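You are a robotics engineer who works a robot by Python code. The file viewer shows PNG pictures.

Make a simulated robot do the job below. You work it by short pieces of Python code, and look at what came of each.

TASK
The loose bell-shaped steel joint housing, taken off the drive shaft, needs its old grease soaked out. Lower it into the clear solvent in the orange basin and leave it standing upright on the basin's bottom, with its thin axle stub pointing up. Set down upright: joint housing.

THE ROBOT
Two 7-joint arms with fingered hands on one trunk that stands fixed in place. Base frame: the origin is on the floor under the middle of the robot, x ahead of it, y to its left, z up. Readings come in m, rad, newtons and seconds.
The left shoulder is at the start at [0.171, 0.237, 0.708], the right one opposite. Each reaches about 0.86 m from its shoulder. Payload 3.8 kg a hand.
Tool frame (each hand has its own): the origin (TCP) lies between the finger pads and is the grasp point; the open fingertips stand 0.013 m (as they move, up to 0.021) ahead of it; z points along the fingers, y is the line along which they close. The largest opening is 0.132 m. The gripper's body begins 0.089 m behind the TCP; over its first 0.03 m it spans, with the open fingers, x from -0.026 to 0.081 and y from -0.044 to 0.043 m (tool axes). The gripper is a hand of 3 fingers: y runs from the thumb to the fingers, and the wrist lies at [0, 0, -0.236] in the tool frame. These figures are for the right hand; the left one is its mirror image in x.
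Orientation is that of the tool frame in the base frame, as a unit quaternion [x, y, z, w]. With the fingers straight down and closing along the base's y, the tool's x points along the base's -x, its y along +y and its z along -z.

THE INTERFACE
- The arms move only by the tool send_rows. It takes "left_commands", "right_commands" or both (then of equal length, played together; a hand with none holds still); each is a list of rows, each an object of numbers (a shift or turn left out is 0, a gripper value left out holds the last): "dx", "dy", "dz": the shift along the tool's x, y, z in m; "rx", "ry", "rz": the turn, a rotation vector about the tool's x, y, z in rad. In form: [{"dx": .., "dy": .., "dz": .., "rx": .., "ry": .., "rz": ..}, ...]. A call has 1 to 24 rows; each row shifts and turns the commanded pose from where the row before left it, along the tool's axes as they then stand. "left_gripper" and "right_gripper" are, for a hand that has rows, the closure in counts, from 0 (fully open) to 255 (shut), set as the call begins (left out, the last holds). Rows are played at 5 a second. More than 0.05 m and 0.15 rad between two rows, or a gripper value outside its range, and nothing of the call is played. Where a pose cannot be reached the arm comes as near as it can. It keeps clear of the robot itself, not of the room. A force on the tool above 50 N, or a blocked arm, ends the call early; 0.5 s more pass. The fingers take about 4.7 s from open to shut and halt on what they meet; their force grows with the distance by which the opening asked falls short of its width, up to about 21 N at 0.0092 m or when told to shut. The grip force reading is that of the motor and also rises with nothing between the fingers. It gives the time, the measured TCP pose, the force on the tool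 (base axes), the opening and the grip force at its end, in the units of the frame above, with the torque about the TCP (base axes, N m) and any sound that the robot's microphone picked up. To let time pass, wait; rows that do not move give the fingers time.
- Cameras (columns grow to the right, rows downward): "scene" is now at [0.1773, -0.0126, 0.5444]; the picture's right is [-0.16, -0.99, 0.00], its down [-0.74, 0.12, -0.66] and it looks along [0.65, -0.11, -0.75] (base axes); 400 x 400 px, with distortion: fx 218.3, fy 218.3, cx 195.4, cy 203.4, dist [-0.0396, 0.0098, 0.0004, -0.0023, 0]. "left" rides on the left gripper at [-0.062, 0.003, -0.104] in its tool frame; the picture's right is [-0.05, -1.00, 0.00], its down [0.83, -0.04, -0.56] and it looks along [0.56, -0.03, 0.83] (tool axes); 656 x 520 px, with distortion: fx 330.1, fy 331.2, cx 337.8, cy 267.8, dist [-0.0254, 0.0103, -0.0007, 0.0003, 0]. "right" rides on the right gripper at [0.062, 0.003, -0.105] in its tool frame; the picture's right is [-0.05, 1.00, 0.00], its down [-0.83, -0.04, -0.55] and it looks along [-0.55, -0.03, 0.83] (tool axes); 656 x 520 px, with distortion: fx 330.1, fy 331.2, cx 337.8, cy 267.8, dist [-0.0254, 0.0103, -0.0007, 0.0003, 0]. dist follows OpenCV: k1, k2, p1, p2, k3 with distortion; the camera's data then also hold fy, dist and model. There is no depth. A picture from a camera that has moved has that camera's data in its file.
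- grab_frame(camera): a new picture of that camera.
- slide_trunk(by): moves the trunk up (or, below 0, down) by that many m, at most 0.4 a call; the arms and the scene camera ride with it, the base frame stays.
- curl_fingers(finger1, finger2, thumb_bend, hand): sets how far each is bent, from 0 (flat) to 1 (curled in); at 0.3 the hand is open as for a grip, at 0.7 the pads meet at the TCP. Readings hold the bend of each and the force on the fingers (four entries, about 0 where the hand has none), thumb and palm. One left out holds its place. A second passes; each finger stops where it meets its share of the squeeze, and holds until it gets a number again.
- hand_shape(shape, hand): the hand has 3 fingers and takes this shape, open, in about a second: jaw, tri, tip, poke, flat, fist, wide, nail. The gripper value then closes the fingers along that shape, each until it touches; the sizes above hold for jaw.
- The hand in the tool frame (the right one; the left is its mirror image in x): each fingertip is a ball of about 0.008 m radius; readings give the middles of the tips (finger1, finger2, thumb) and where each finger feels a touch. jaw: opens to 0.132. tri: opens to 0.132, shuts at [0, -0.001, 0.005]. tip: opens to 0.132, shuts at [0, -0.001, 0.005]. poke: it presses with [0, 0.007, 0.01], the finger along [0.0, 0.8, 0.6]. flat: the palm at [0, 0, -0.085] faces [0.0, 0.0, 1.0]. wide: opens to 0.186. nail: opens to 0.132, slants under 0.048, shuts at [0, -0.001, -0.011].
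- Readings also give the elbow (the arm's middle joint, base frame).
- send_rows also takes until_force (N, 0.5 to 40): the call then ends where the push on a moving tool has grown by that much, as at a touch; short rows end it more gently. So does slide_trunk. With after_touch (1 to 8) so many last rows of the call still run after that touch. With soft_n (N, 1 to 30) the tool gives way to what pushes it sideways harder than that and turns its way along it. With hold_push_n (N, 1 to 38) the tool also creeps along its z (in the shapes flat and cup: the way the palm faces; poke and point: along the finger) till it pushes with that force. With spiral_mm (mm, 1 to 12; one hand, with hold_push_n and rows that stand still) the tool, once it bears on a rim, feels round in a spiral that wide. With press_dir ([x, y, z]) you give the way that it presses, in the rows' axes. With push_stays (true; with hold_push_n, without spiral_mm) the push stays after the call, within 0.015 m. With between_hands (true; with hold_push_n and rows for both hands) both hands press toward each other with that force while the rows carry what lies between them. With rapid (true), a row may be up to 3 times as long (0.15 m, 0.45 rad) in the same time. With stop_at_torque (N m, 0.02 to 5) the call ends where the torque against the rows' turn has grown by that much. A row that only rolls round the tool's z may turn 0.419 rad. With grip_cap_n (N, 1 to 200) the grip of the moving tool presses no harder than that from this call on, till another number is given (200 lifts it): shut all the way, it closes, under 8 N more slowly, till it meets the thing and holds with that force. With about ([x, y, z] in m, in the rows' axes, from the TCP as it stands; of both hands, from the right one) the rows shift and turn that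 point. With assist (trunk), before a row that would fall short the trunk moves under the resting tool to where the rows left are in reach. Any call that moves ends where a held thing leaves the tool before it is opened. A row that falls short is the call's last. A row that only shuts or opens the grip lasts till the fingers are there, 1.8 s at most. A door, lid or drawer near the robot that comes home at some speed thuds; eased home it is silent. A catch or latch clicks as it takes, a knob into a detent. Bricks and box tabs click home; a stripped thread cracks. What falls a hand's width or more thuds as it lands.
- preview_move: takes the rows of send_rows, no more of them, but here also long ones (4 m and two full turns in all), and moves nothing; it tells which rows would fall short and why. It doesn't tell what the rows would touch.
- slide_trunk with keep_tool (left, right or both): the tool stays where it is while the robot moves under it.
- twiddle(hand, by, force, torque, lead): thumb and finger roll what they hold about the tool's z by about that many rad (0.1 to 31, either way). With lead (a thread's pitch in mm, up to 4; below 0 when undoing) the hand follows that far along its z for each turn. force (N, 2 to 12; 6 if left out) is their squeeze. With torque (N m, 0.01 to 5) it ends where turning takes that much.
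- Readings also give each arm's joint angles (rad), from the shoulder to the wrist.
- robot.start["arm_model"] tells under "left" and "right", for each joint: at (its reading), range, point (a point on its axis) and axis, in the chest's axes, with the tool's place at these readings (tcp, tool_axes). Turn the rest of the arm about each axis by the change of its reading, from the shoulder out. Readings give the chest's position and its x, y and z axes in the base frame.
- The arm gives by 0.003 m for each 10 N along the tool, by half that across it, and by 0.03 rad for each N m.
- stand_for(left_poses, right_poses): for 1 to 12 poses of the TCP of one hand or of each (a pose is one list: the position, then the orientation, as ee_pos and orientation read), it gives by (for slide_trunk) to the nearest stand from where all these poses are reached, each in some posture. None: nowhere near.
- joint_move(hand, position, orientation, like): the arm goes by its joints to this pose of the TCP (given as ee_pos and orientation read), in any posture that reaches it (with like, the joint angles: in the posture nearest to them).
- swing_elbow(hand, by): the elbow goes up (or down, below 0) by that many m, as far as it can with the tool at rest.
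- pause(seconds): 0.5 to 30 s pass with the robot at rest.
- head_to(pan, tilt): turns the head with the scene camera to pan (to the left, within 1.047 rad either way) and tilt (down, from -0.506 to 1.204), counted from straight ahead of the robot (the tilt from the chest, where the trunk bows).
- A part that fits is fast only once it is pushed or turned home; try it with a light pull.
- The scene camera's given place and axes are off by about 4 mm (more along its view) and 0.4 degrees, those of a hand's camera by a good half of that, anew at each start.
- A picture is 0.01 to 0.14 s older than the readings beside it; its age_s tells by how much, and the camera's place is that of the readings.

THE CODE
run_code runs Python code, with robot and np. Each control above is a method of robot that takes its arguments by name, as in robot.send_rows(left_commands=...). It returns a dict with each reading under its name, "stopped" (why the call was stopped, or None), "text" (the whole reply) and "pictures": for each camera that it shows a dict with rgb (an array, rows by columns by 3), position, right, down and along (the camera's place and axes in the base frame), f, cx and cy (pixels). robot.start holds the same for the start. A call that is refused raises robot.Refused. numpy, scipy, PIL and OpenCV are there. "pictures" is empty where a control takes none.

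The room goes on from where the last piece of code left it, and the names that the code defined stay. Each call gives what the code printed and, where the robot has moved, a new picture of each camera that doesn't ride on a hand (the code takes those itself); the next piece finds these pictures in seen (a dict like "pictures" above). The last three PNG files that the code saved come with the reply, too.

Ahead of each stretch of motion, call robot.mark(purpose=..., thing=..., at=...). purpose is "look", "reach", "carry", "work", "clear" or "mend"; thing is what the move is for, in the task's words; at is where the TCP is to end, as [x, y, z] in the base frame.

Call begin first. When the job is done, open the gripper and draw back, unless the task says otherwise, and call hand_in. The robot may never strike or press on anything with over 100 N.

Request:
begin()

```text
The code runs in /workdir/runs/start0.
time: 0.0
left_ee_pos: [0.583, 0.1734, 0.4532]
left_orientation: [0.0, 1.0, 0.001, 0.001]
left_contact_force: [0.0, -0.3, 0.4]
left_wrist_torque: [0.02, -0.02, 0.01]
left_gripper_width: 0.1324
left_grasp_force: 0.2
left_shape: jaw
left_bend: [0.3, 0.3, 0.3]
left_finger forces: [0.1, 0.1, 0.0, 0.0, 0.0, 0.0]
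left_fingertips: [[-0.0123, 0.0745, 0.0046], [0.0125, 0.0735, 0.0049], [-0.0004, -0.0754, 0.0046]]
left_joint angles: [1.632, 0.935, -0.524, 1.866, 1.192, -2.011, 2.606]
left_elbow: [0.4207, 0.3948, 0.5755]
right_ee_pos: [0.5335, -0.296, 0.4551]
right_orientation: [0.0, 1.0, 0.0, 0.0]
right_contact_force: [-0.3, 0.4, -0.1]
right_wrist_torque: [-0.02, -0.01, 0.0]
right_gripper_width: 0.1321
right_grasp_force: 0.1
right_shape: jaw
right_bend: [0.3, 0.3, 0.3]
right_finger forces: [0.0, 0.0, 0.0, 0.1, 0.1, 0.0]
right_fingertips: [[0.0123, 0.0741, 0.0053], [-0.0118, 0.0738, 0.005], [0.0002, -0.0746, 0.0041]]
right_joint angles: [1.375, 1.414, -0.431, 2.051, 1.435, -1.742, -0.66]
right_elbow: [0.333, -0.5068, 0.6421]
trunk travel left (down, up): [-0.022, 0.459]
chest position: [0.1282, 0.0004, 0.7239]
chest axes: [[0.6738, 0.0001, -0.7389], [-0.0002, 1.0, 0.0], [0.7389, 0.0001, 0.6738]]
head pan, tilt: [-0.161, 0.846]
at 0 s; pictures: scene
```

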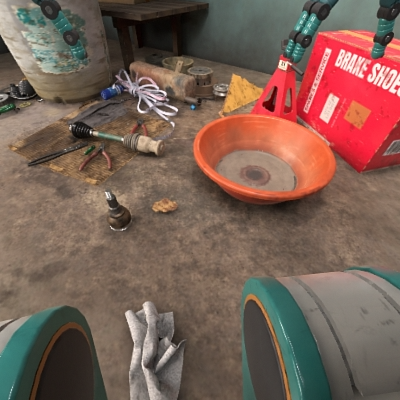

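```python
from PIL import Image
import cv2
print(robot.start.keys())
print({k:v for k,v in robot.start.items() if k not in('pictures','text')})
def save(p,name,s=1,box=None):
    im=Image.fromarray(np.array(p['rgb']).astype(np.uint8))
    if box: im=im.crop(box)
    im=im.resize((int(im.width*s),int(im.height*s)),Image.LANCZOS); im.save(name)
P={}
for c in ['scene','left','right']:
    r=robot.grab_frame(camera=c)
    P[c]=r['pictures'][c]
    print({k:v for k,v in P[c].items() if k!='rgb'})
save(P['scene'],'scene.png',3); save(P['left'],'left.png',1.5); save(P['right'],'right.png',1.5)
```

```text
dict_keys(['stopped', 'text', 'time', 'left_ee_pos', 'left_orientation', 'left_contact_force', 'left_wrist_torque', 'left_gripper_width', 'left_grasp_force', 'left_shape', 'left_bend', 'left_finger forces', 'left_fingertips', 'left_joint angles', 'left_elbow', 'right_ee_pos', 'right_orientation', 'right_contact_force', 'right_wrist_torque', 'right_gripper_width', 'right_grasp_force', 'right_shape', 'right_bend', 'right_finger forces', 'right_fingertips', 'right_joint angles', 'right_elbow', 'trunk travel left (down, up)', 'chest position', 'chest axes', 'head pan, tilt', 'pictures', 'arm_model'])
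{'stopped': None, 'time': 0.0, 'left_ee_pos': [0.583, 0.1734, 0.4532], 'left_orientation': [0.0, 1.0, 0.001, 0.001], 'left_contact_force': [0.0, -0.3, 0.4], 'left_wrist_torque': [0.02, -0.02, 0.01], 'left_gripper_width': 0.1324, 'left_grasp_force': 0.2, 'left_shape': 'jaw', 'left_bend': [0.3, 0.3, 0.3], 'left_finger forces': [0.1, 0.1, 0.0, 0.0, 0.0, 0.0], 'left_fingertips': [[-0.0123, 0.0745, 0.0046], [0.0125, 0.0735, 0.0049], [-0.0004, -0.0754, 0.0046]], 'left_joint angles': [1.632, 0.935, -0.524, 1.866, 1.192, -2.011, 2.606], 'left_elbow': [0.4207, 0.3948, 0.5755], 'right_ee_pos': [0.5335, -0.296, 0.4551], 'right_orientation': [0.0, 1.0, 0.0, 0.0], 'right_contact_force': [-0.3, 0.4, -0.1], 'right_wrist_torque': [-0.02, -0.01, 0.0], 'right_gripper_width': 0.1321, 'right_grasp_force': 0.1, 'right_shape': 'jaw', 'right_bend': [0.3, 0.3, 0.3], 'right_finger forces': [0.0, 0.0, 0.0, 0.1, 0.1, 0.0], 'right_fingertips': [[0.0123, 0.0741, 0.0053], [-0.0118, 0.0738, 0.005], [0.0002, -0.0746, 0.0041]], 'right_joint angles': [1.375, 1.414, -0.431, 2.051, 1.435, -1.742, -0.66], 'right_elbow': [0.333, -0.5068, 0.6421], 'trunk travel left (down, up)': [-0.022, 0.459], 'chest position': [0.1282, 0.0004, 0.7239], 'chest axes': [[0.6738, 0.0001, -0.7389], [-0.0002, 1.0, 0.0], [0.7389, 0.0001, 0.6738]], 'head pan, tilt': [-0.161, 0.846], 'arm_model': {'left': {'at': [1.63258, 0.93515, -0.52342, 1.86611, 1.19276, -2.0101, 2.60508], 'range': [[-1.15192, 2.96706], [-0.40143, 2.56563], [-2.56563, 2.56563], [0.03491, 2.51327], [-2.86234, 2.86234], [-2.00713, 2.00713], [-3.00197, 3.00197]], 'point': [[0.02, 0.1739, 0.0], [0.0404, 0.2365, 0.0207], [0.1181, 0.2899, 0.0422], [0.3066, 0.3954, 0.1139], [0.3312, 0.3314, 0.1863], [0.3309, 0.1739, 0.3134], [0.3715, 0.174, 0.2763]], 'axis': [[0.0, -0.9553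, -0.2955], [-0.0617, -0.295, 0.9535], [-0.8035, -0.5521, -0.2227], [0.5436, -0.528, -0.6525], [0.0017, 0.7781, -0.6282], [-0.5794, -0.5112, -0.6347], [-0.7384, -0.0005, 0.6744]], 'slides': [False, False, False, False, False, False, False], 'tcp': [0.5054, 0.174, 0.154], 'tool_axes': [[-0.6744, -0.0001, -0.7384], [-0.0004, 1.0, 0.0002], [0.7384, 0.0005, -0.6744]]}, 'right': {'at': [1.37532, 1.41337, -0.43075, 2.05146, 1.43484, -1.74131, -0.66008], 'range': [[-1.15192, 2.96706], [-0.40143, 2.56563], [-2.56563, 2.56563], [0.03491, 2.51327], [-2.86234, 2.86234], [-2.00713, 2.00713], [-3.00197, 3.00197]], 'point': [[0.02, -0.1739, 0.0], [0.04, -0.2381, 0.0157], [0.0819, -0.3234, 0.0334], [0.1958, -0.5102, 0.0963], [0.2414, -0.4535, 0.1644], [0.2985, -0.2959, 0.2778], [0.3391, -0.2959, 0.2407]], 'axis': [[0.0, -0.9553, 0.2955], [-0.1942, -0.2899, -0.9372], [0.4333, -0.8825, 0.1832], [-0.7186, -0.2155, 0.6612], [0.282, 0.7788, 0.5604], [0.5324, -0.6129, 0.5838], [0.7387, -0.0004, -0.6741]], 'slides': [False, False, False, False, False, False, False], 'tcp': [0.4731, -0.296, 0.1185], 'tool_axes': [[-0.6741, -0.0003, -0.7387], [0.0001, 1.0, -0.0005], [0.7387, -0.0004, -0.6741]]}}}
{'position': array([ 0.1773, -0.0126,  0.5444]), 'right': array([-0.1599, -0.9871,  0.    ]), 'down': array([-0.739 ,  0.1197, -0.663 ]), 'along': array([ 0.6545, -0.106 , -0.7486]), 'f': 218.3, 'cx': 195.4, 'cy': 203.4, 'fy': 218.3, 'dist': array([-0.0396,  0.0098,  0.0004, -0.0023,  0.    ]), 'model': 'radial', 'age_s': 0.029}
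{'position': array([0.6451, 0.1777, 0.5597]), 'right': array([ 0.0513, -0.9986, -0.0016]), 'down': array([-0.8304, -0.0436,  0.5554]), 'along': array([-0.5547, -0.0271, -0.8316]), 'f': 330.1, 'cx': 337.8, 'cy': 267.8, 'fy': 331.2, 'dist': array([-0.0254,  0.0103, -0.0007,  0.0003,  0.    ]), 'model': 'radial', 'age_s': 0.034}
{'position': array([ 0.4737, -0.2923,  0.5589]), 'right': array([ 0.0512,  0.9987, -0.002 ]), 'down': array([ 0.8315, -0.0415,  0.554 ]), 'along': array([ 0.5532, -0.03  , -0.8325]), 'f': 330.1, 'cx': 337.8, 'cy': 267.8, 'fy': 331.2, 'dist': array([-0.0254,  0.0103, -0.0007,  0.0003,  0.    ]), 'model': 'radial', 'age_s': 0.039}
at 0 s; pictures: scene.png, left.png, right.png
```

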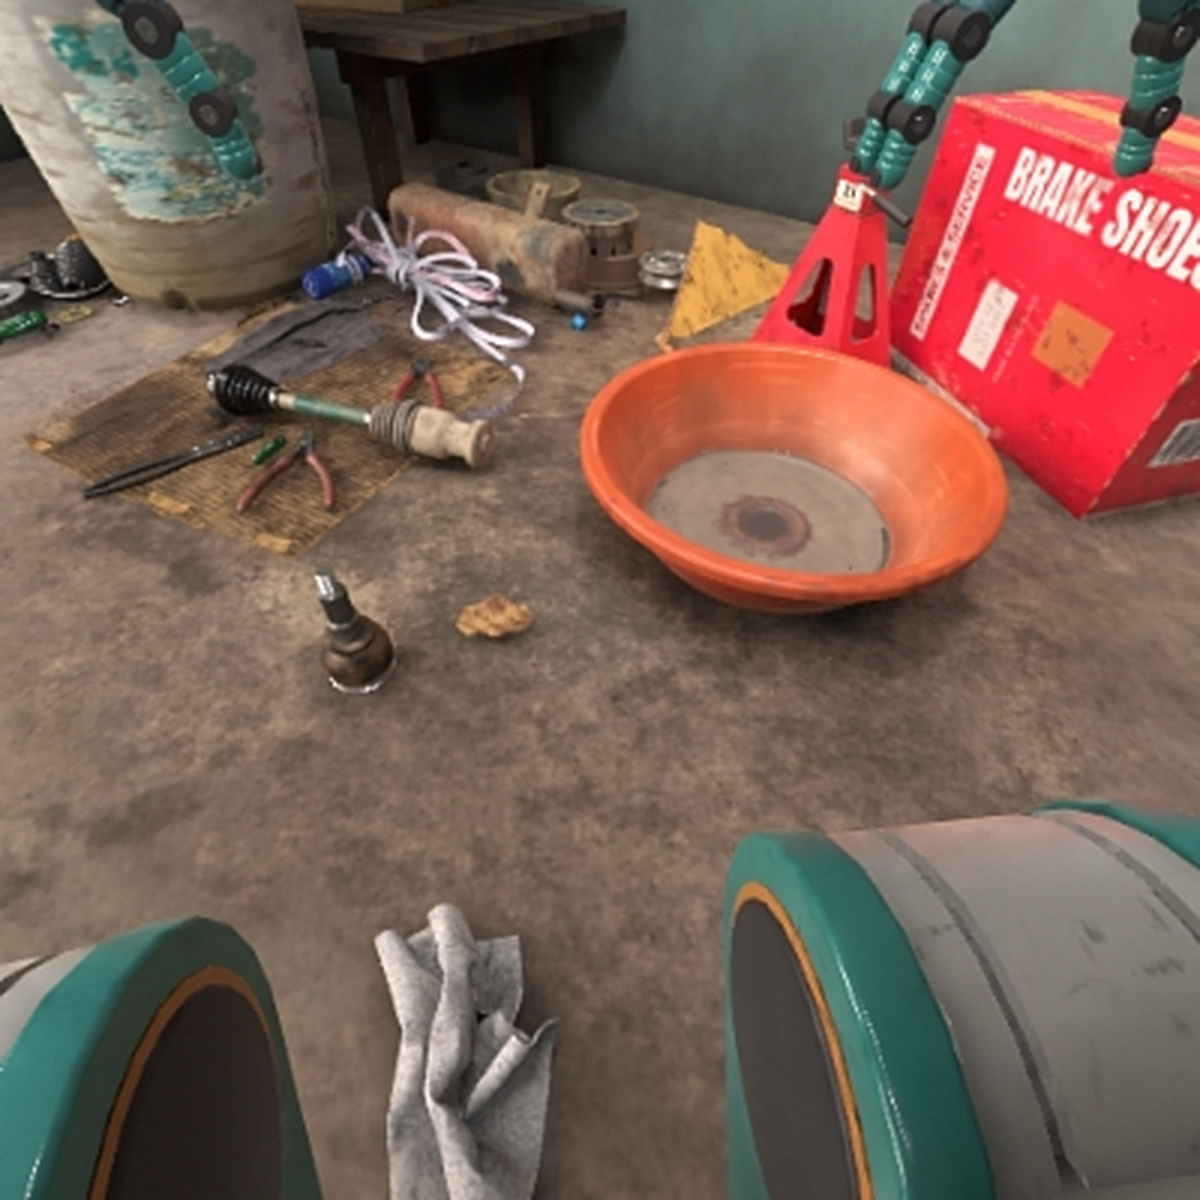

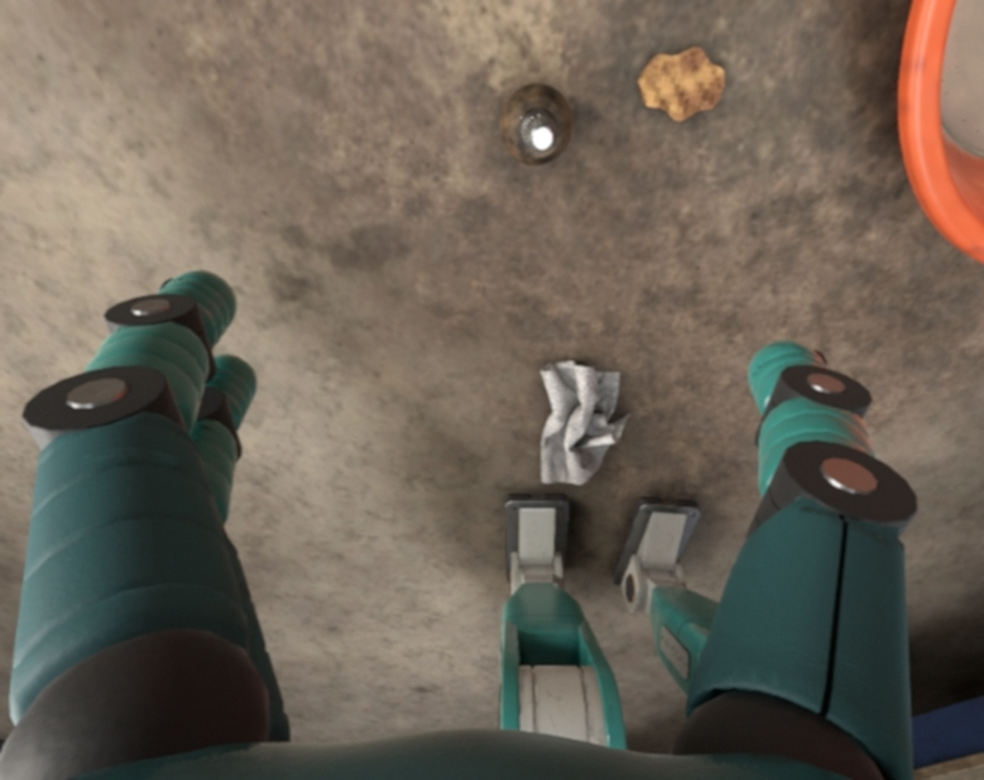

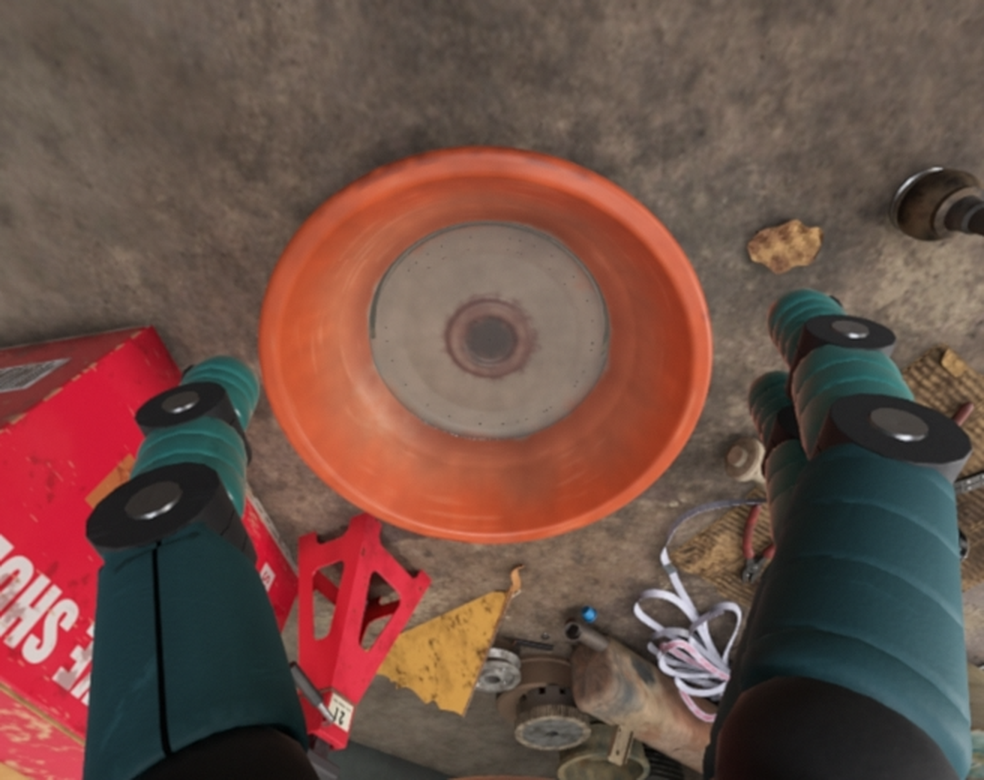

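```python
def ray(p,u,v):
    K=np.array([[p['f'],0,p['cx']],[0,p['fy'],p['cy']],[0,0,1]])
    x,y=cv2.undistortPoints(np.array([[[u,v]]],float),K,np.array(p['dist']))[0,0]
    d=x*np.array(p['right'])+y*np.array(p['down'])+np.array(p['along'])
    return np.array(p['position']),d/np.linalg.norm(d)
def onz(p,u,v,z=0):
    o,d=ray(p,u,v); return o+d*(z-o[2])/d[2]
def proj(p,X):
    X=np.atleast_2d(X)-np.array(p['position'])
    c=np.stack([X@p['right'],X@p['down'],X@p['along']],1)
    K=np.array([[p['f'],0,p['cx']],[0,p['fy'],p['cy']],[0,0,1]])
    return cv2.projectPoints(c.astype(float),np.zeros(3),np.zeros(3),K,np.array(p['dist']))[0][:,0]
def tri(obs):
    A=np.zeros((3,3));b=np.zeros(3);R=[]
    for p,u,v in obs:
        o,d=ray(p,u,v);M=np.eye(3)-np.outer(d,d);A+=M;b+=M@o;R.append((o,M))
    X=np.linalg.solve(A,b)
    return X,[np.linalg.norm(M@(X-o)) for o,M in R]
save(P['scene'],'a.png',12,(85,175,155,245))
save(P['left'],'b.png',10,(318,43,398,123))
save(P['right'],'c.png',10,(576,95,656,175))
```

```text
at 0 s; pictures: a.png, b.png, c.png
```

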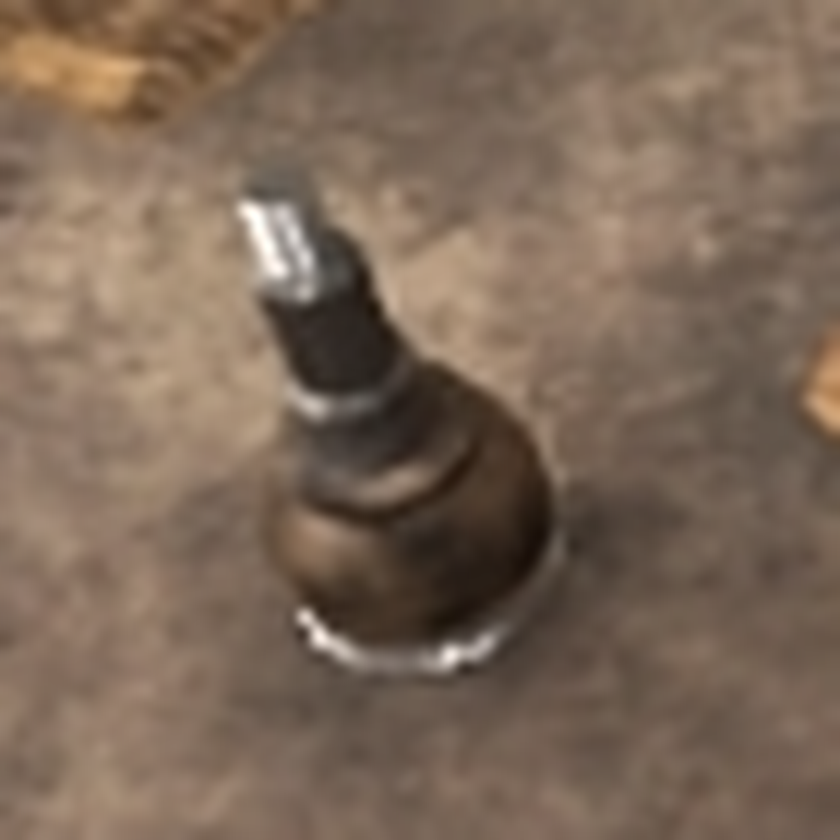

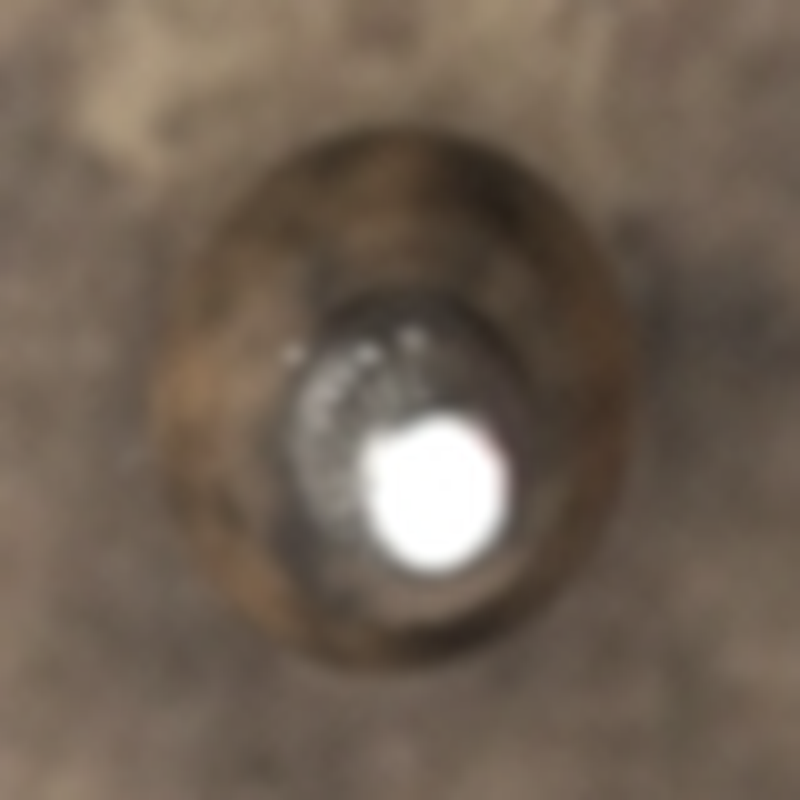

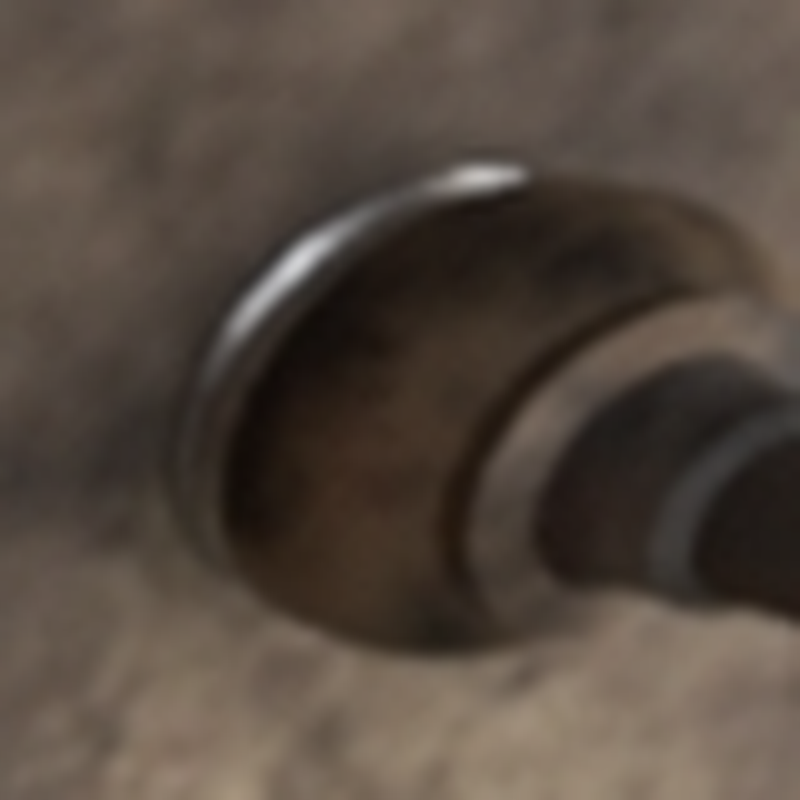

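```python
S=lambda x,y:(P['scene'],85+x/12-.5,175+y/12-.5)
L=lambda x,y:(P['left'],318+x/10-.5,43+y/10-.5)
Rr=lambda x,y:(P['right'],576+x/10-.5,95+y/10-.5)
print('top',tri([S(277,187),L(438,494)]))
print('bulb',tri([S(410,505),L(393,400),Rr(500,420)]))
print('leaf',tri([(P['scene'],495/3-.5,617/3-.5),(P['left'],682/1.5-.5,84/1.5-.5),(P['right'],785/1.5-.5,246/1.5-.5)]))
print('basin centre',tri([(P['scene'],764/3-.5,525/3-.5),(P['right'],489/1.5-.5,338/1.5-.5)]))
from scipy.optimize import least_squares
def fitc(obs,x0):
    def f(q):
        r=[]
        for p,u,v in obs:
            X=onz(p,u,v,q[2]); r.append(np.hypot(X[0]-q[0],X[1]-q[1])-q[3])
        return r
    s=least_squares(f,x0);return s.x,np.round(s.fun,4)
sc=lambda x,y:(P['scene'],x/3-.5,y/3-.5)
rc=lambda x,y:(P['right'],x/1.5-.5,y/1.5-.5)
lc=lambda x,y:(P['left'],x/1.5-.5,y/1.5-.5)
print('rim',fitc([sc(581,440),sc(1008,495),sc(740,342),sc(830,600),rc(260,345),rc(712,340),rc(480,147),rc(495,543),lc(898,110),lc(935,220)],[.6,-.3,.1,.2]))
print('bottom',fitc([sc(740,450),sc(890,545),sc(648,505),rc(370,325),rc(609,325),rc(490,222),rc(490,438)],[.6,-.3,.0,.1]))
```

```text
top (array([0.60620234, 0.14887798, 0.14666858]), [np.float64(0.0013778225522465474), np.float64(0.0013778225522465882)])
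bulb (array([0.60774704, 0.14809269, 0.02931466]), [np.float64(0.00368275767948947), np.float64(0.0024227683432311432), np.float64(0.0038442956213714558)])
leaf (array([0.64830141, 0.01092934, 0.00870436]), [np.float64(0.004481419561203435), np.float64(0.0040426447842654605), np.float64(0.004275669868223263)])
basin centre (array([ 0.74349861, -0.3270106 ,  0.01432891]), [np.float64(0.0036097761566636234), np.float64(0.0036097761566634343)])
rim (array([ 0.74644466, -0.3262136 ,  0.13223445,  0.22977341]), array([-0.0039, -0.0008,  0.0082,  0.0039, -0.0022, -0.006 , -0.0028,
       -0.0046,  0.0067,  0.0016]))
bottom (array([ 0.7449238 , -0.3270964 ,  0.02490641,  0.14377836]), array([ 0.0014,  0.0006,  0.0034,  0.0006, -0.0022, -0.0007, -0.0031]))
at 0 s; pictures: none, as the robot has not moved
```

```python
from scipy.spatial.transform import Rotation as Rot
save(P['scene'],'a.png',6,(180,100,350,220))
save(P['right'],'b.png',3,(160,85,490,375))
# profile overlay
H=np.array([0.6068,0.1485])
def overlay(p,box,s,circles,name):
    im=np.array(Image.fromarray(np.array(p['rgb']).astype(np.uint8)).crop(box).resize(((box[2]-box[0])*s,(box[3]-box[1])*s),Image.LANCZOS))
    t=np.linspace(0,2*np.pi,60)
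    for (x,y,z,r) in circles:
        uv=proj(p,np.stack([x+r*np.cos(t),y+r*np.sin(t),z+0*t],1))
        uv=((uv+.5-np.array(box[:2]))*s).astype(np.int32)
        cv2.polylines(im,[uv],True,(0,255,0),1,cv2.LINE_AA)
    if name: Image.fromarray(im).save(name)
    return im
prof=[(0,.033),(.03,.035),(.06,.024),(.066,.017),(.088,.016),(.089,.0125),(.123,.0125),(.147,.008)]
cs=[(*H,z,r) for z,r in prof]
a=overlay(P['scene'],(90,180,150,240),10,cs,None);b=overlay(P['left'],(328,53,388,113),10,cs,None);c=overlay(P['right'],(590,105,656,165),10,cs,None)
Image.fromarray(np.hstack([a,b,c])).save('c.png')
def Rtool(az,tilt,flip=False):
    z=np.array([np.cos(az)*np.sin(tilt),np.sin(az)*np.sin(tilt),-np.cos(tilt)])
    y=np.array([-np.sin(az),np.cos(az),0])*(-1 if flip else 1)
    return np.stack([np.cross(y,z),y,z],1)
def pose(p,R): return [float(v) for v in list(p)+list(Rot.from_matrix(R).as_quat())]
for tilt in [0,10,20,30,40,50,60,70]:
    t=np.radians(tilt)
    o=[]
    for hand,p,az in [('right',[*H,.11],41),('right',[.745,-.327,.125],-9),('right',[.69,-.32,.125],-9),('left',[*H,.11],-11),('left',[.69,-.27,.125],-44)]:
        r=robot.stand_for(**{hand+'_poses':[pose(p,Rtool(np.radians(az),t))]})
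        o.append({k:v for k,v in r.items() if k not in('pictures','text','stopped')})
    print(tilt,o)
print(r['text'])
```

```text
0 [{'by': None}, {'by': None}, {'by': None}, {'by': 0.0}, {'by': None}]
10 [{'by': None}, {'by': None}, {'by': None}, {'by': 0.0}, {'by': None}]
20 [{'by': None}, {'by': None}, {'by': 0.0}, {'by': 0.0}, {'by': None}]
30 [{'by': None}, {'by': None}, {'by': 0.0}, {'by': 0.0}, {'by': None}]
40 [{'by': None}, {'by': 0.0}, {'by': 0.0}, {'by': 0.0}, {'by': None}]
50 [{'by': None}, {'by': 0.0}, {'by': 0.0}, {'by': 0.0}, {'by': None}]
60 [{'by': None}, {'by': None}, {'by': 0.0}, {'by': 0.0}, {'by': None}]
70 [{'by': None}, {'by': None}, {'by': 0.0}, {'by': 0.0}, {'by': None}]
by: None
at 0 s; pictures: scene, a.png, b.png, c.png
```

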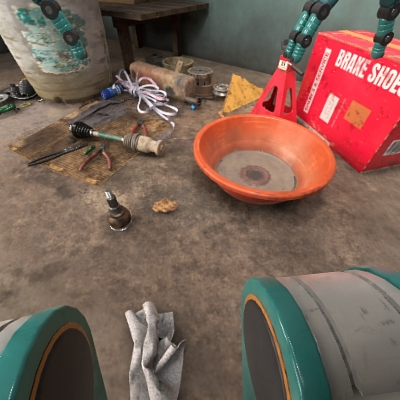

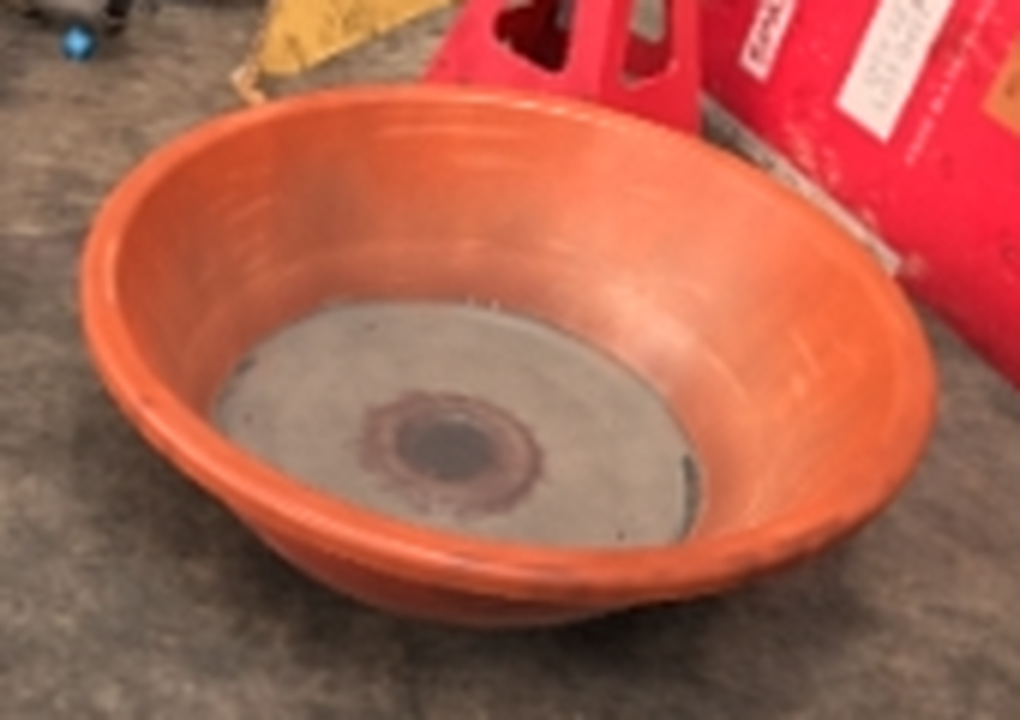

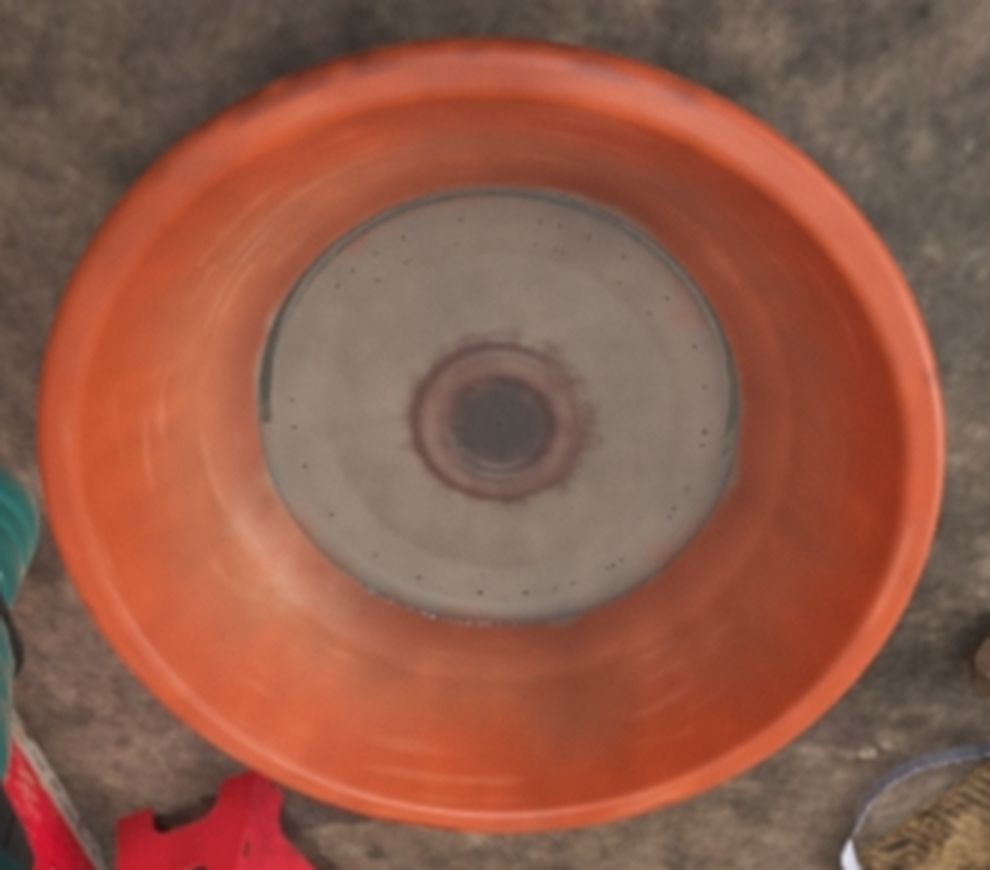

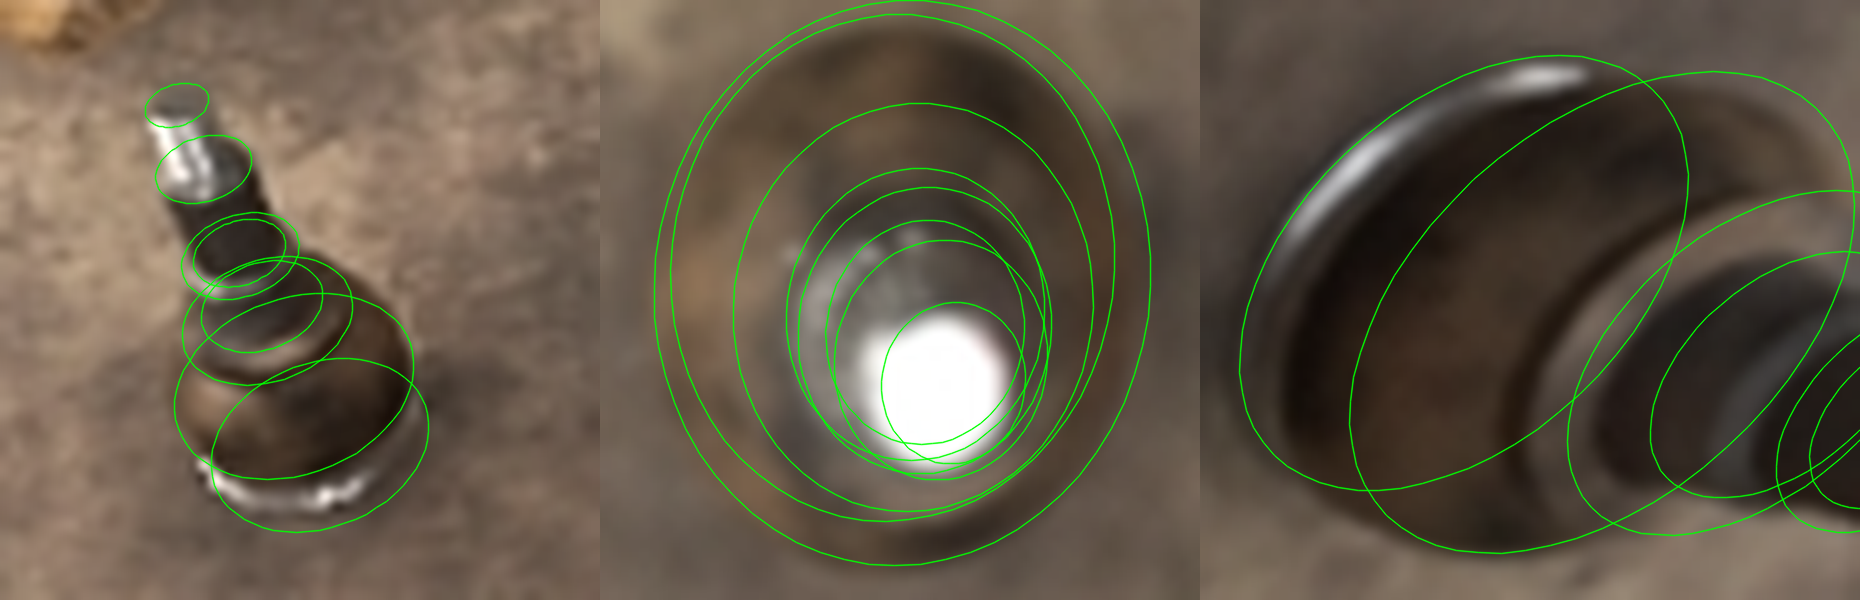

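```python
st=robot.start
CH=np.array(st['chest position']); CA=np.array(st['chest axes']).T  # columns = chest axes
AM=st['arm_model']
def fk(hand,q,CH=CH,CA=CA,allp=False):
    m=AM[hand];R=np.eye(3);t=np.zeros(3);pts=[]
    for i in range(7):
        a=np.array(m['axis'][i]);a=a/np.linalg.norm(a);p=np.array(m['point'][i])
        pts.append(CH+CA@(R@p+t))
        Ri=Rot.from_rotvec(a*(q[i]-m['at'][i])).as_matrix()
        t=R@(p-Ri@p)+t;R=R@Ri
    X=CH+CA@(R@np.array(m['tcp'])+t);RR=CA@R@np.array(m['tool_axes']).T
    return (X,RR,pts) if allp else (X,RR)
for h in ['left','right']:
    X,R,pts=fk(h,st[h+'_joint angles'],allp=True);print(X.round(4),R.round(3));print(np.round(pts,3))
def ik(hand,p,R,q0=None,n=1,w=.2):
    lo,hi=np.array(AM[hand]['range']).T
    best=None
    for k in range(n):
        q=np.clip(q0 if (q0 is not None and k==0) else lo+(hi-lo)*np.random.rand(7),lo+1e-3,hi-1e-3)
        def f(q):
            X,RR=fk(hand,q)
            return np.r_[X-p,w*Rot.from_matrix(RR@R.T).as_rotvec()]
        s=least_squares(f,q,bounds=(lo,hi),max_nfev=60)
        if best is None or s.cost<best.cost:best=s
    return best.x,np.linalg.norm(best.fun)
for h,p in [('right',[*H,.11]),('right',[*H,.135]),('left',[.68,-.26,.14]),('left',[.68,-.26,.12])]:
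    q,e=ik(h,np.array(p),np.eye(3),st[h+'_joint angles'],4,w=0)
    X,R=fk(h,q);z=R[:,2]
    print(h,p,e,q.round(2),np.degrees(np.arctan2(z[1],z[0])),np.degrees(np.arccos(-z[2])))
```

```text
[0.5823 0.1748 0.4538] [[-1.    -0.001 -0.002]
 [-0.001  1.     0.002]
 [ 0.002  0.002 -1.   ]]
[[0.142 0.174 0.709]
 [0.171 0.237 0.708]
 [0.239 0.29  0.665]
 [0.419 0.396 0.574]
 [0.489 0.332 0.604]
 [0.583 0.174 0.69 ]
 [0.583 0.174 0.635]]
[ 0.5344 -0.296   0.4541] [[-1.     0.    -0.001]
 [ 0.     1.    -0.002]
 [ 0.001 -0.002 -1.   ]]
[[ 0.142 -0.173  0.709]
 [ 0.167 -0.238  0.705]
 [ 0.208 -0.323  0.686]
 [ 0.331 -0.51   0.644]
 [ 0.412 -0.453  0.656]
 [ 0.535 -0.296  0.69 ]
 [ 0.535 -0.296  0.635]]
right [np.float64(0.6068), np.float64(0.1485), 0.11] 8.282586263679835e-13 [ 1.29 -0.16 -0.5   0.4  -1.95 -0.37 -2.83] 26.53586216171783 61.51223419649292
right [np.float64(0.6068), np.float64(0.1485), 0.135] 3.849621060860228e-08 [ 1.56  0.14 -0.98  0.39 -0.96  0.55 -1.83] 77.58014676798575 54.07670699708279
left [0.68, -0.26, 0.14] 0.05117842584641413 [ 1.73 -0.16 -1.41  0.19 -0.01 -0.1  -2.83] -44.25647658246999 51.31347489778863
left [0.68, -0.26, 0.12] 0.06382127519531994 [ 1.73 -0.16 -1.58  0.19  0.01 -0.1   2.89] -44.32286577768676 50.28162009327947
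at 0 s; pictures: none, as the robot has not moved
```

```python
cur={h:(np.array(st[h+'_ee_pos']),Rot.from_quat(st[h+'_orientation']).as_matrix()) for h in ['left','right']}
def row(p0,R0,p1,R1):
    d=R0.T@(np.array(p1)-p0);r=Rot.from_matrix(R0.T@R1).as_rotvec()
    return dict(zip(['dx','dy','dz','rx','ry','rz'],map(float,np.r_[d,r])))
def rows(start,poses):
    out=[];p,R=start
    for p1,R1 in poses:
        out.append(row(p,R,p1,R1));p,R=np.array(p1),R1
    return out
ok=[]
for z in [.11,.135]:
  for az in [25,35,42,50,60]:
    for tilt in [35,45,55]:
      for flip in [False,True]:
        r=robot.stand_for(right_poses=[pose([*H,z],Rtool(np.radians(az),np.radians(tilt),flip))])
        if r['by'] is not None: ok.append((z,az,tilt,flip,r['by']))
print(ok)
R=Rtool(np.radians(42),np.radians(45))
p=np.array([*H,.11])
r=robot.preview_move(right_commands=rows(cur['right'],[(p-R[:,2]*d,R) for d in (.15,.1,.05,.03,.02,.01,0)]))
print(r['text'])
```

```text
[(0.135, 25, 45, False, 0.0), (0.135, 35, 35, False, 0.0), (0.135, 35, 35, True, 0.0), (0.135, 35, 45, False, 0.0), (0.135, 35, 55, False, 0.0), (0.135, 42, 35, False, 0.0), (0.135, 42, 35, True, 0.0), (0.135, 42, 45, False, 0.0), (0.135, 42, 45, True, 0.0), (0.135, 42, 55, False, 0.0), (0.135, 42, 55, True, 0.0), (0.135, 50, 35, False, 0.0), (0.135, 50, 35, True, 0.0), (0.135, 50, 45, False, 0.0), (0.135, 50, 45, True, 0.0), (0.135, 50, 55, False, 0.0), (0.135, 50, 55, True, 0.0), (0.135, 60, 45, False, 0.0), (0.135, 60, 45, True, 0.0)]
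every row is in reach
right fingertips at the last pose, as now bent (base frame): [[0.554, 0.2, 0.097], [0.567, 0.211, 0.114], [0.66, 0.095, 0.106]]
at 0 s; pictures: scene
```

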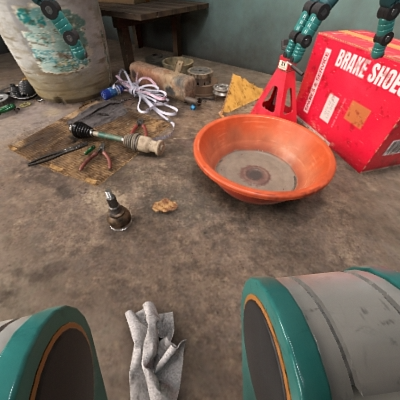

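```python
def ortho(p,c,z,half=.16,n=640):
    g=np.linspace(half,-half,n);X,Y=np.meshgrid(c[0]+g,c[1]+g,indexing='ij')
    uv=proj(p,np.stack([X.ravel(),Y.ravel(),z+0*X.ravel()],1)).reshape(n,n,2).astype(np.float32)
    return cv2.remap(np.array(p['rgb']).astype(np.uint8),uv[...,0],uv[...,1],cv2.INTER_CUBIC)
def avg(c,n=6):
    ps=[robot.grab_frame(camera=c)['pictures'][c] for _ in range(n)]
    p=dict(ps[-1]);p['rgb']=np.mean([np.array(q['rgb'],float) for q in ps],0).round().astype(np.uint8);return p
P['scene']=avg('scene');P['right']=avg('right');P['left']=avg('left')
B=np.array([.745,-.327])
im=np.hstack([ortho(P['scene'],B,.012),ortho(P['right'],B,.012)])
im=np.clip((im.astype(float)-60)*1.8,0,255).astype(np.uint8)
for k in range(0,1280,80): im[::4,k]=(0,255,0)
for k in range(0,640,80): im[k,::4]=(0,255,0)
Image.fromarray(im).save('a.png')
for tilt in [30,35,40,45,50,55,60]:
    R=Rtool(np.radians(42),np.radians(tilt));p=np.array([*H,.106])-.01*R[:,2]
    r=robot.preview_move(right_commands=rows(cur['right'],[(p-R[:,2]*d,R) for d in (.1,.05,.02,0,-.01,-.02,-.03)]))
    print(tilt,r['text'][:330])
```

```text
30 right hand would fall short: row 7 (row 7: the arm is stretched; short by 0.007 m and 0.0 rad; no clear posture reaches the last pose from here; with assist the robot looks for a place from which the rows are in reach)
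right fingertips at the last pose, as now bent (base frame): [[0.56, 0.205, 0.077], [0.575, 0.219, 0.089], [0.6
35 every row is in reach
right fingertips at the last pose, as now bent (base frame): [[0.561, 0.206, 0.077], [0.576, 0.22, 0.091], [0.668, 0.102, 0.085]]
40 every row is in reach
right fingertips at the last pose, as now bent (base frame): [[0.563, 0.208, 0.078], [0.577, 0.22, 0.093], [0.669, 0.103, 0.086]]
45 every row is in reach
right fingertips at the last pose, as now bent (base frame): [[0.565, 0.21, 0.079], [0.578, 0.221, 0.095], [0.67, 0.104, 0.088]]
50 every row is in reach
right fingertips at the last pose, as now bent (base frame): [[0.567, 0.211, 0.079], [0.578, 0.221, 0.098], [0.672, 0.105, 0.089]]
55 right hand would fall short: row 7 (row 7: the arm is stretched; short by 0.006 m and 0.0 rad; no clear posture reaches the last pose from here; with assist the robot looks for a place from which the rows are in reach)
right fingertips at the last pose, as now bent (base frame): [[0.568, 0.212, 0.08], [0.578, 0.222, 0.1], [0.672
60 right hand would fall short: row 7 (row 7: the arm is stretched; short by 0.01 m and 0.0 rad; no clear posture reaches the last pose from here; with assist the robot looks for a place from which the rows are in reach)
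right fingertips at the last pose, as now bent (base frame): [[0.57, 0.214, 0.082], [0.579, 0.222, 0.103], [0.67
at 0 s; pictures: scene, a.png
```

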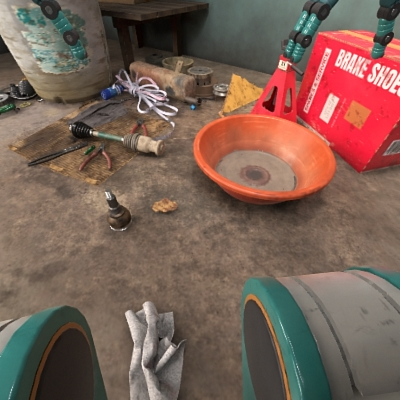

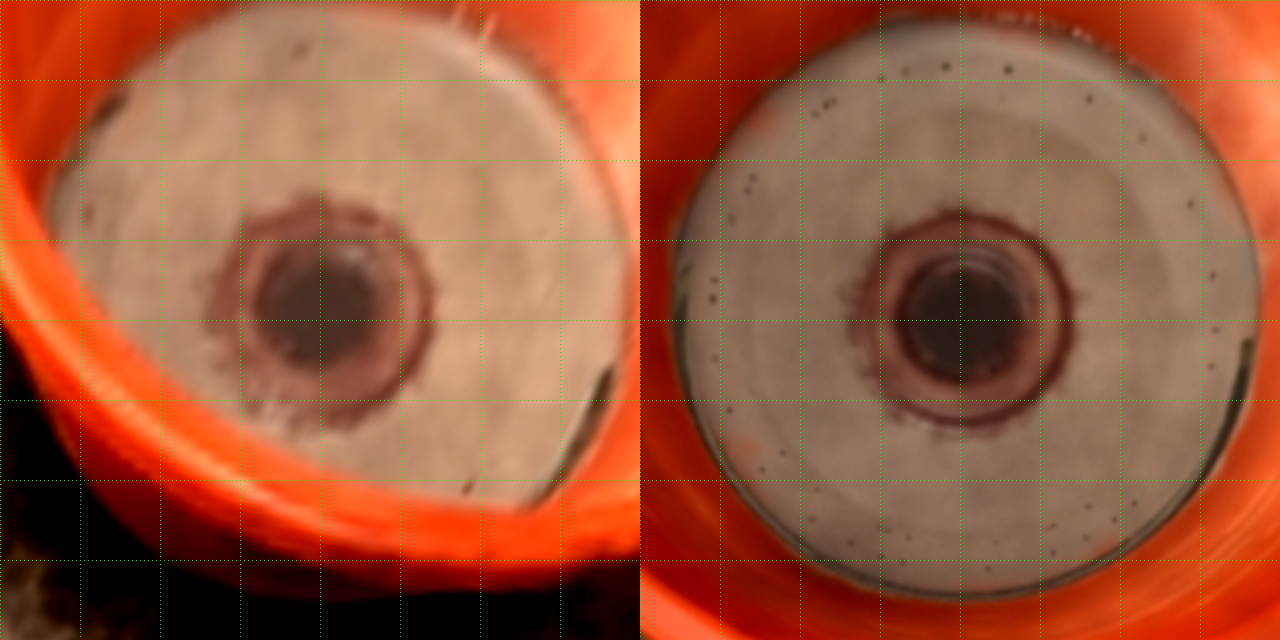

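```python
from scipy.spatial.transform import Slerp
from math import comb
def ease(n):
    t=np.arange(1,n+1)/n; return (1-np.cos(np.pi*t))/2
def bez(cp,s):
    cp=np.array(cp,float);m=len(cp)-1;u=np.linspace(0,1,400)[:,None]
    c=sum(comb(m,i)*u**i*(1-u)**(m-i)*cp[i] for i in range(m+1))
    l=np.r_[0,np.cumsum(np.linalg.norm(np.diff(c,axis=0),axis=1))];l/=l[-1]
    return np.stack([np.interp(s,l,c[:,k]) for k in range(3)],1)
def meas(r,h='right'): return np.array(r[h+'_ee_pos']),Rot.from_quat(r[h+'_orientation']).as_matrix()
def show(r):
    print('stopped',r['stopped']);print('\n'.join(l for l in r['text'].split('\n') if not l.startswith('left_')))
TILT=np.radians(42)
Rg=Rtool(np.radians(42),TILT)
G=np.array([*H,.106])-.01*Rg[:,2]
pre=G-.08*Rg[:,2]
p0,R0=cur['right']
s=ease(18)
ps=bez([p0,pre-.13*Rg[:,2],pre],s)
sl=Slerp([0,1],Rot.from_matrix([R0,Rg]))
poses=[(p,sl(min(1,k/.92)).as_matrix()) for p,k in zip(ps,s)]
rw=rows(cur['right'],poses)
print(max(np.linalg.norm([x['dx'],x['dy'],x['dz']]) for x in rw),max(np.linalg.norm([x['rx'],x['ry'],x['rz']]) for x in rw))
pv=robot.preview_move(right_commands=rw);print(pv['text'])
if pv['text'].startswith('every row'):
    robot.mark(purpose='reach',thing='joint housing',at=[float(v) for v in G])
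    r=robot.send_rows(right_commands=rw,right_gripper=115);show(r)
    cur['right']=poses[-1]
    Q={c:avg(c,3) for c in ['right','left','scene']}
    save(Q['right'],'a.png',2);save(Q['left'],'b.png',1.5)
    print(pre)
```

```text
0.043655123911383764 0.09671369855967779
every row is in reach
right fingertips at the last pose, as now bent (base frame): [[0.509, 0.159, 0.16], [0.523, 0.171, 0.176], [0.615, 0.054, 0.169]]
stopped None
time: 4.0
right_ee_pos: [0.5636, 0.1066, 0.1725]
right_orientation: [-0.335, 0.871, 0.129, 0.335]
right_contact_force: [0.3, -0.1, -0.5]
right_wrist_torque: [0.02, -0.05, 0.0]
right_gripper_width: 0.0721
right_grasp_force: 0.1
right_shape: jaw
right_bend: [0.48, 0.48, 0.48]
right_finger forces: [0.0, 0.1, 0.0, 0.1, 0.1, 0.0]
right_fingertips: [[0.0119, 0.0434, 0.0045], [-0.0125, 0.0442, 0.0049], [-0.0009, -0.0464, 0.0049]]
right_joint angles: [1.358, 0.417, -1.138, 1.398, 0.091, -0.763, -0.775]
right_elbow: [0.3433, -0.266, 0.4341]
right joints allow a turn about the tool's z of: [1.745, -3.84]
trunk travel left (down, up): [-0.022, 0.459]
chest position: [0.1282, 0.0004, 0.7239]
chest axes: [[0.6738, 0.0, -0.7389], [0.0, 1.0, 0.0], [0.7389, 0.0, 0.6738]]
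head pan, tilt: [-0.161, 0.846]
[0.56204651 0.10820378 0.17288303]
at 4 s; pictures: scene, a.png, b.png
```

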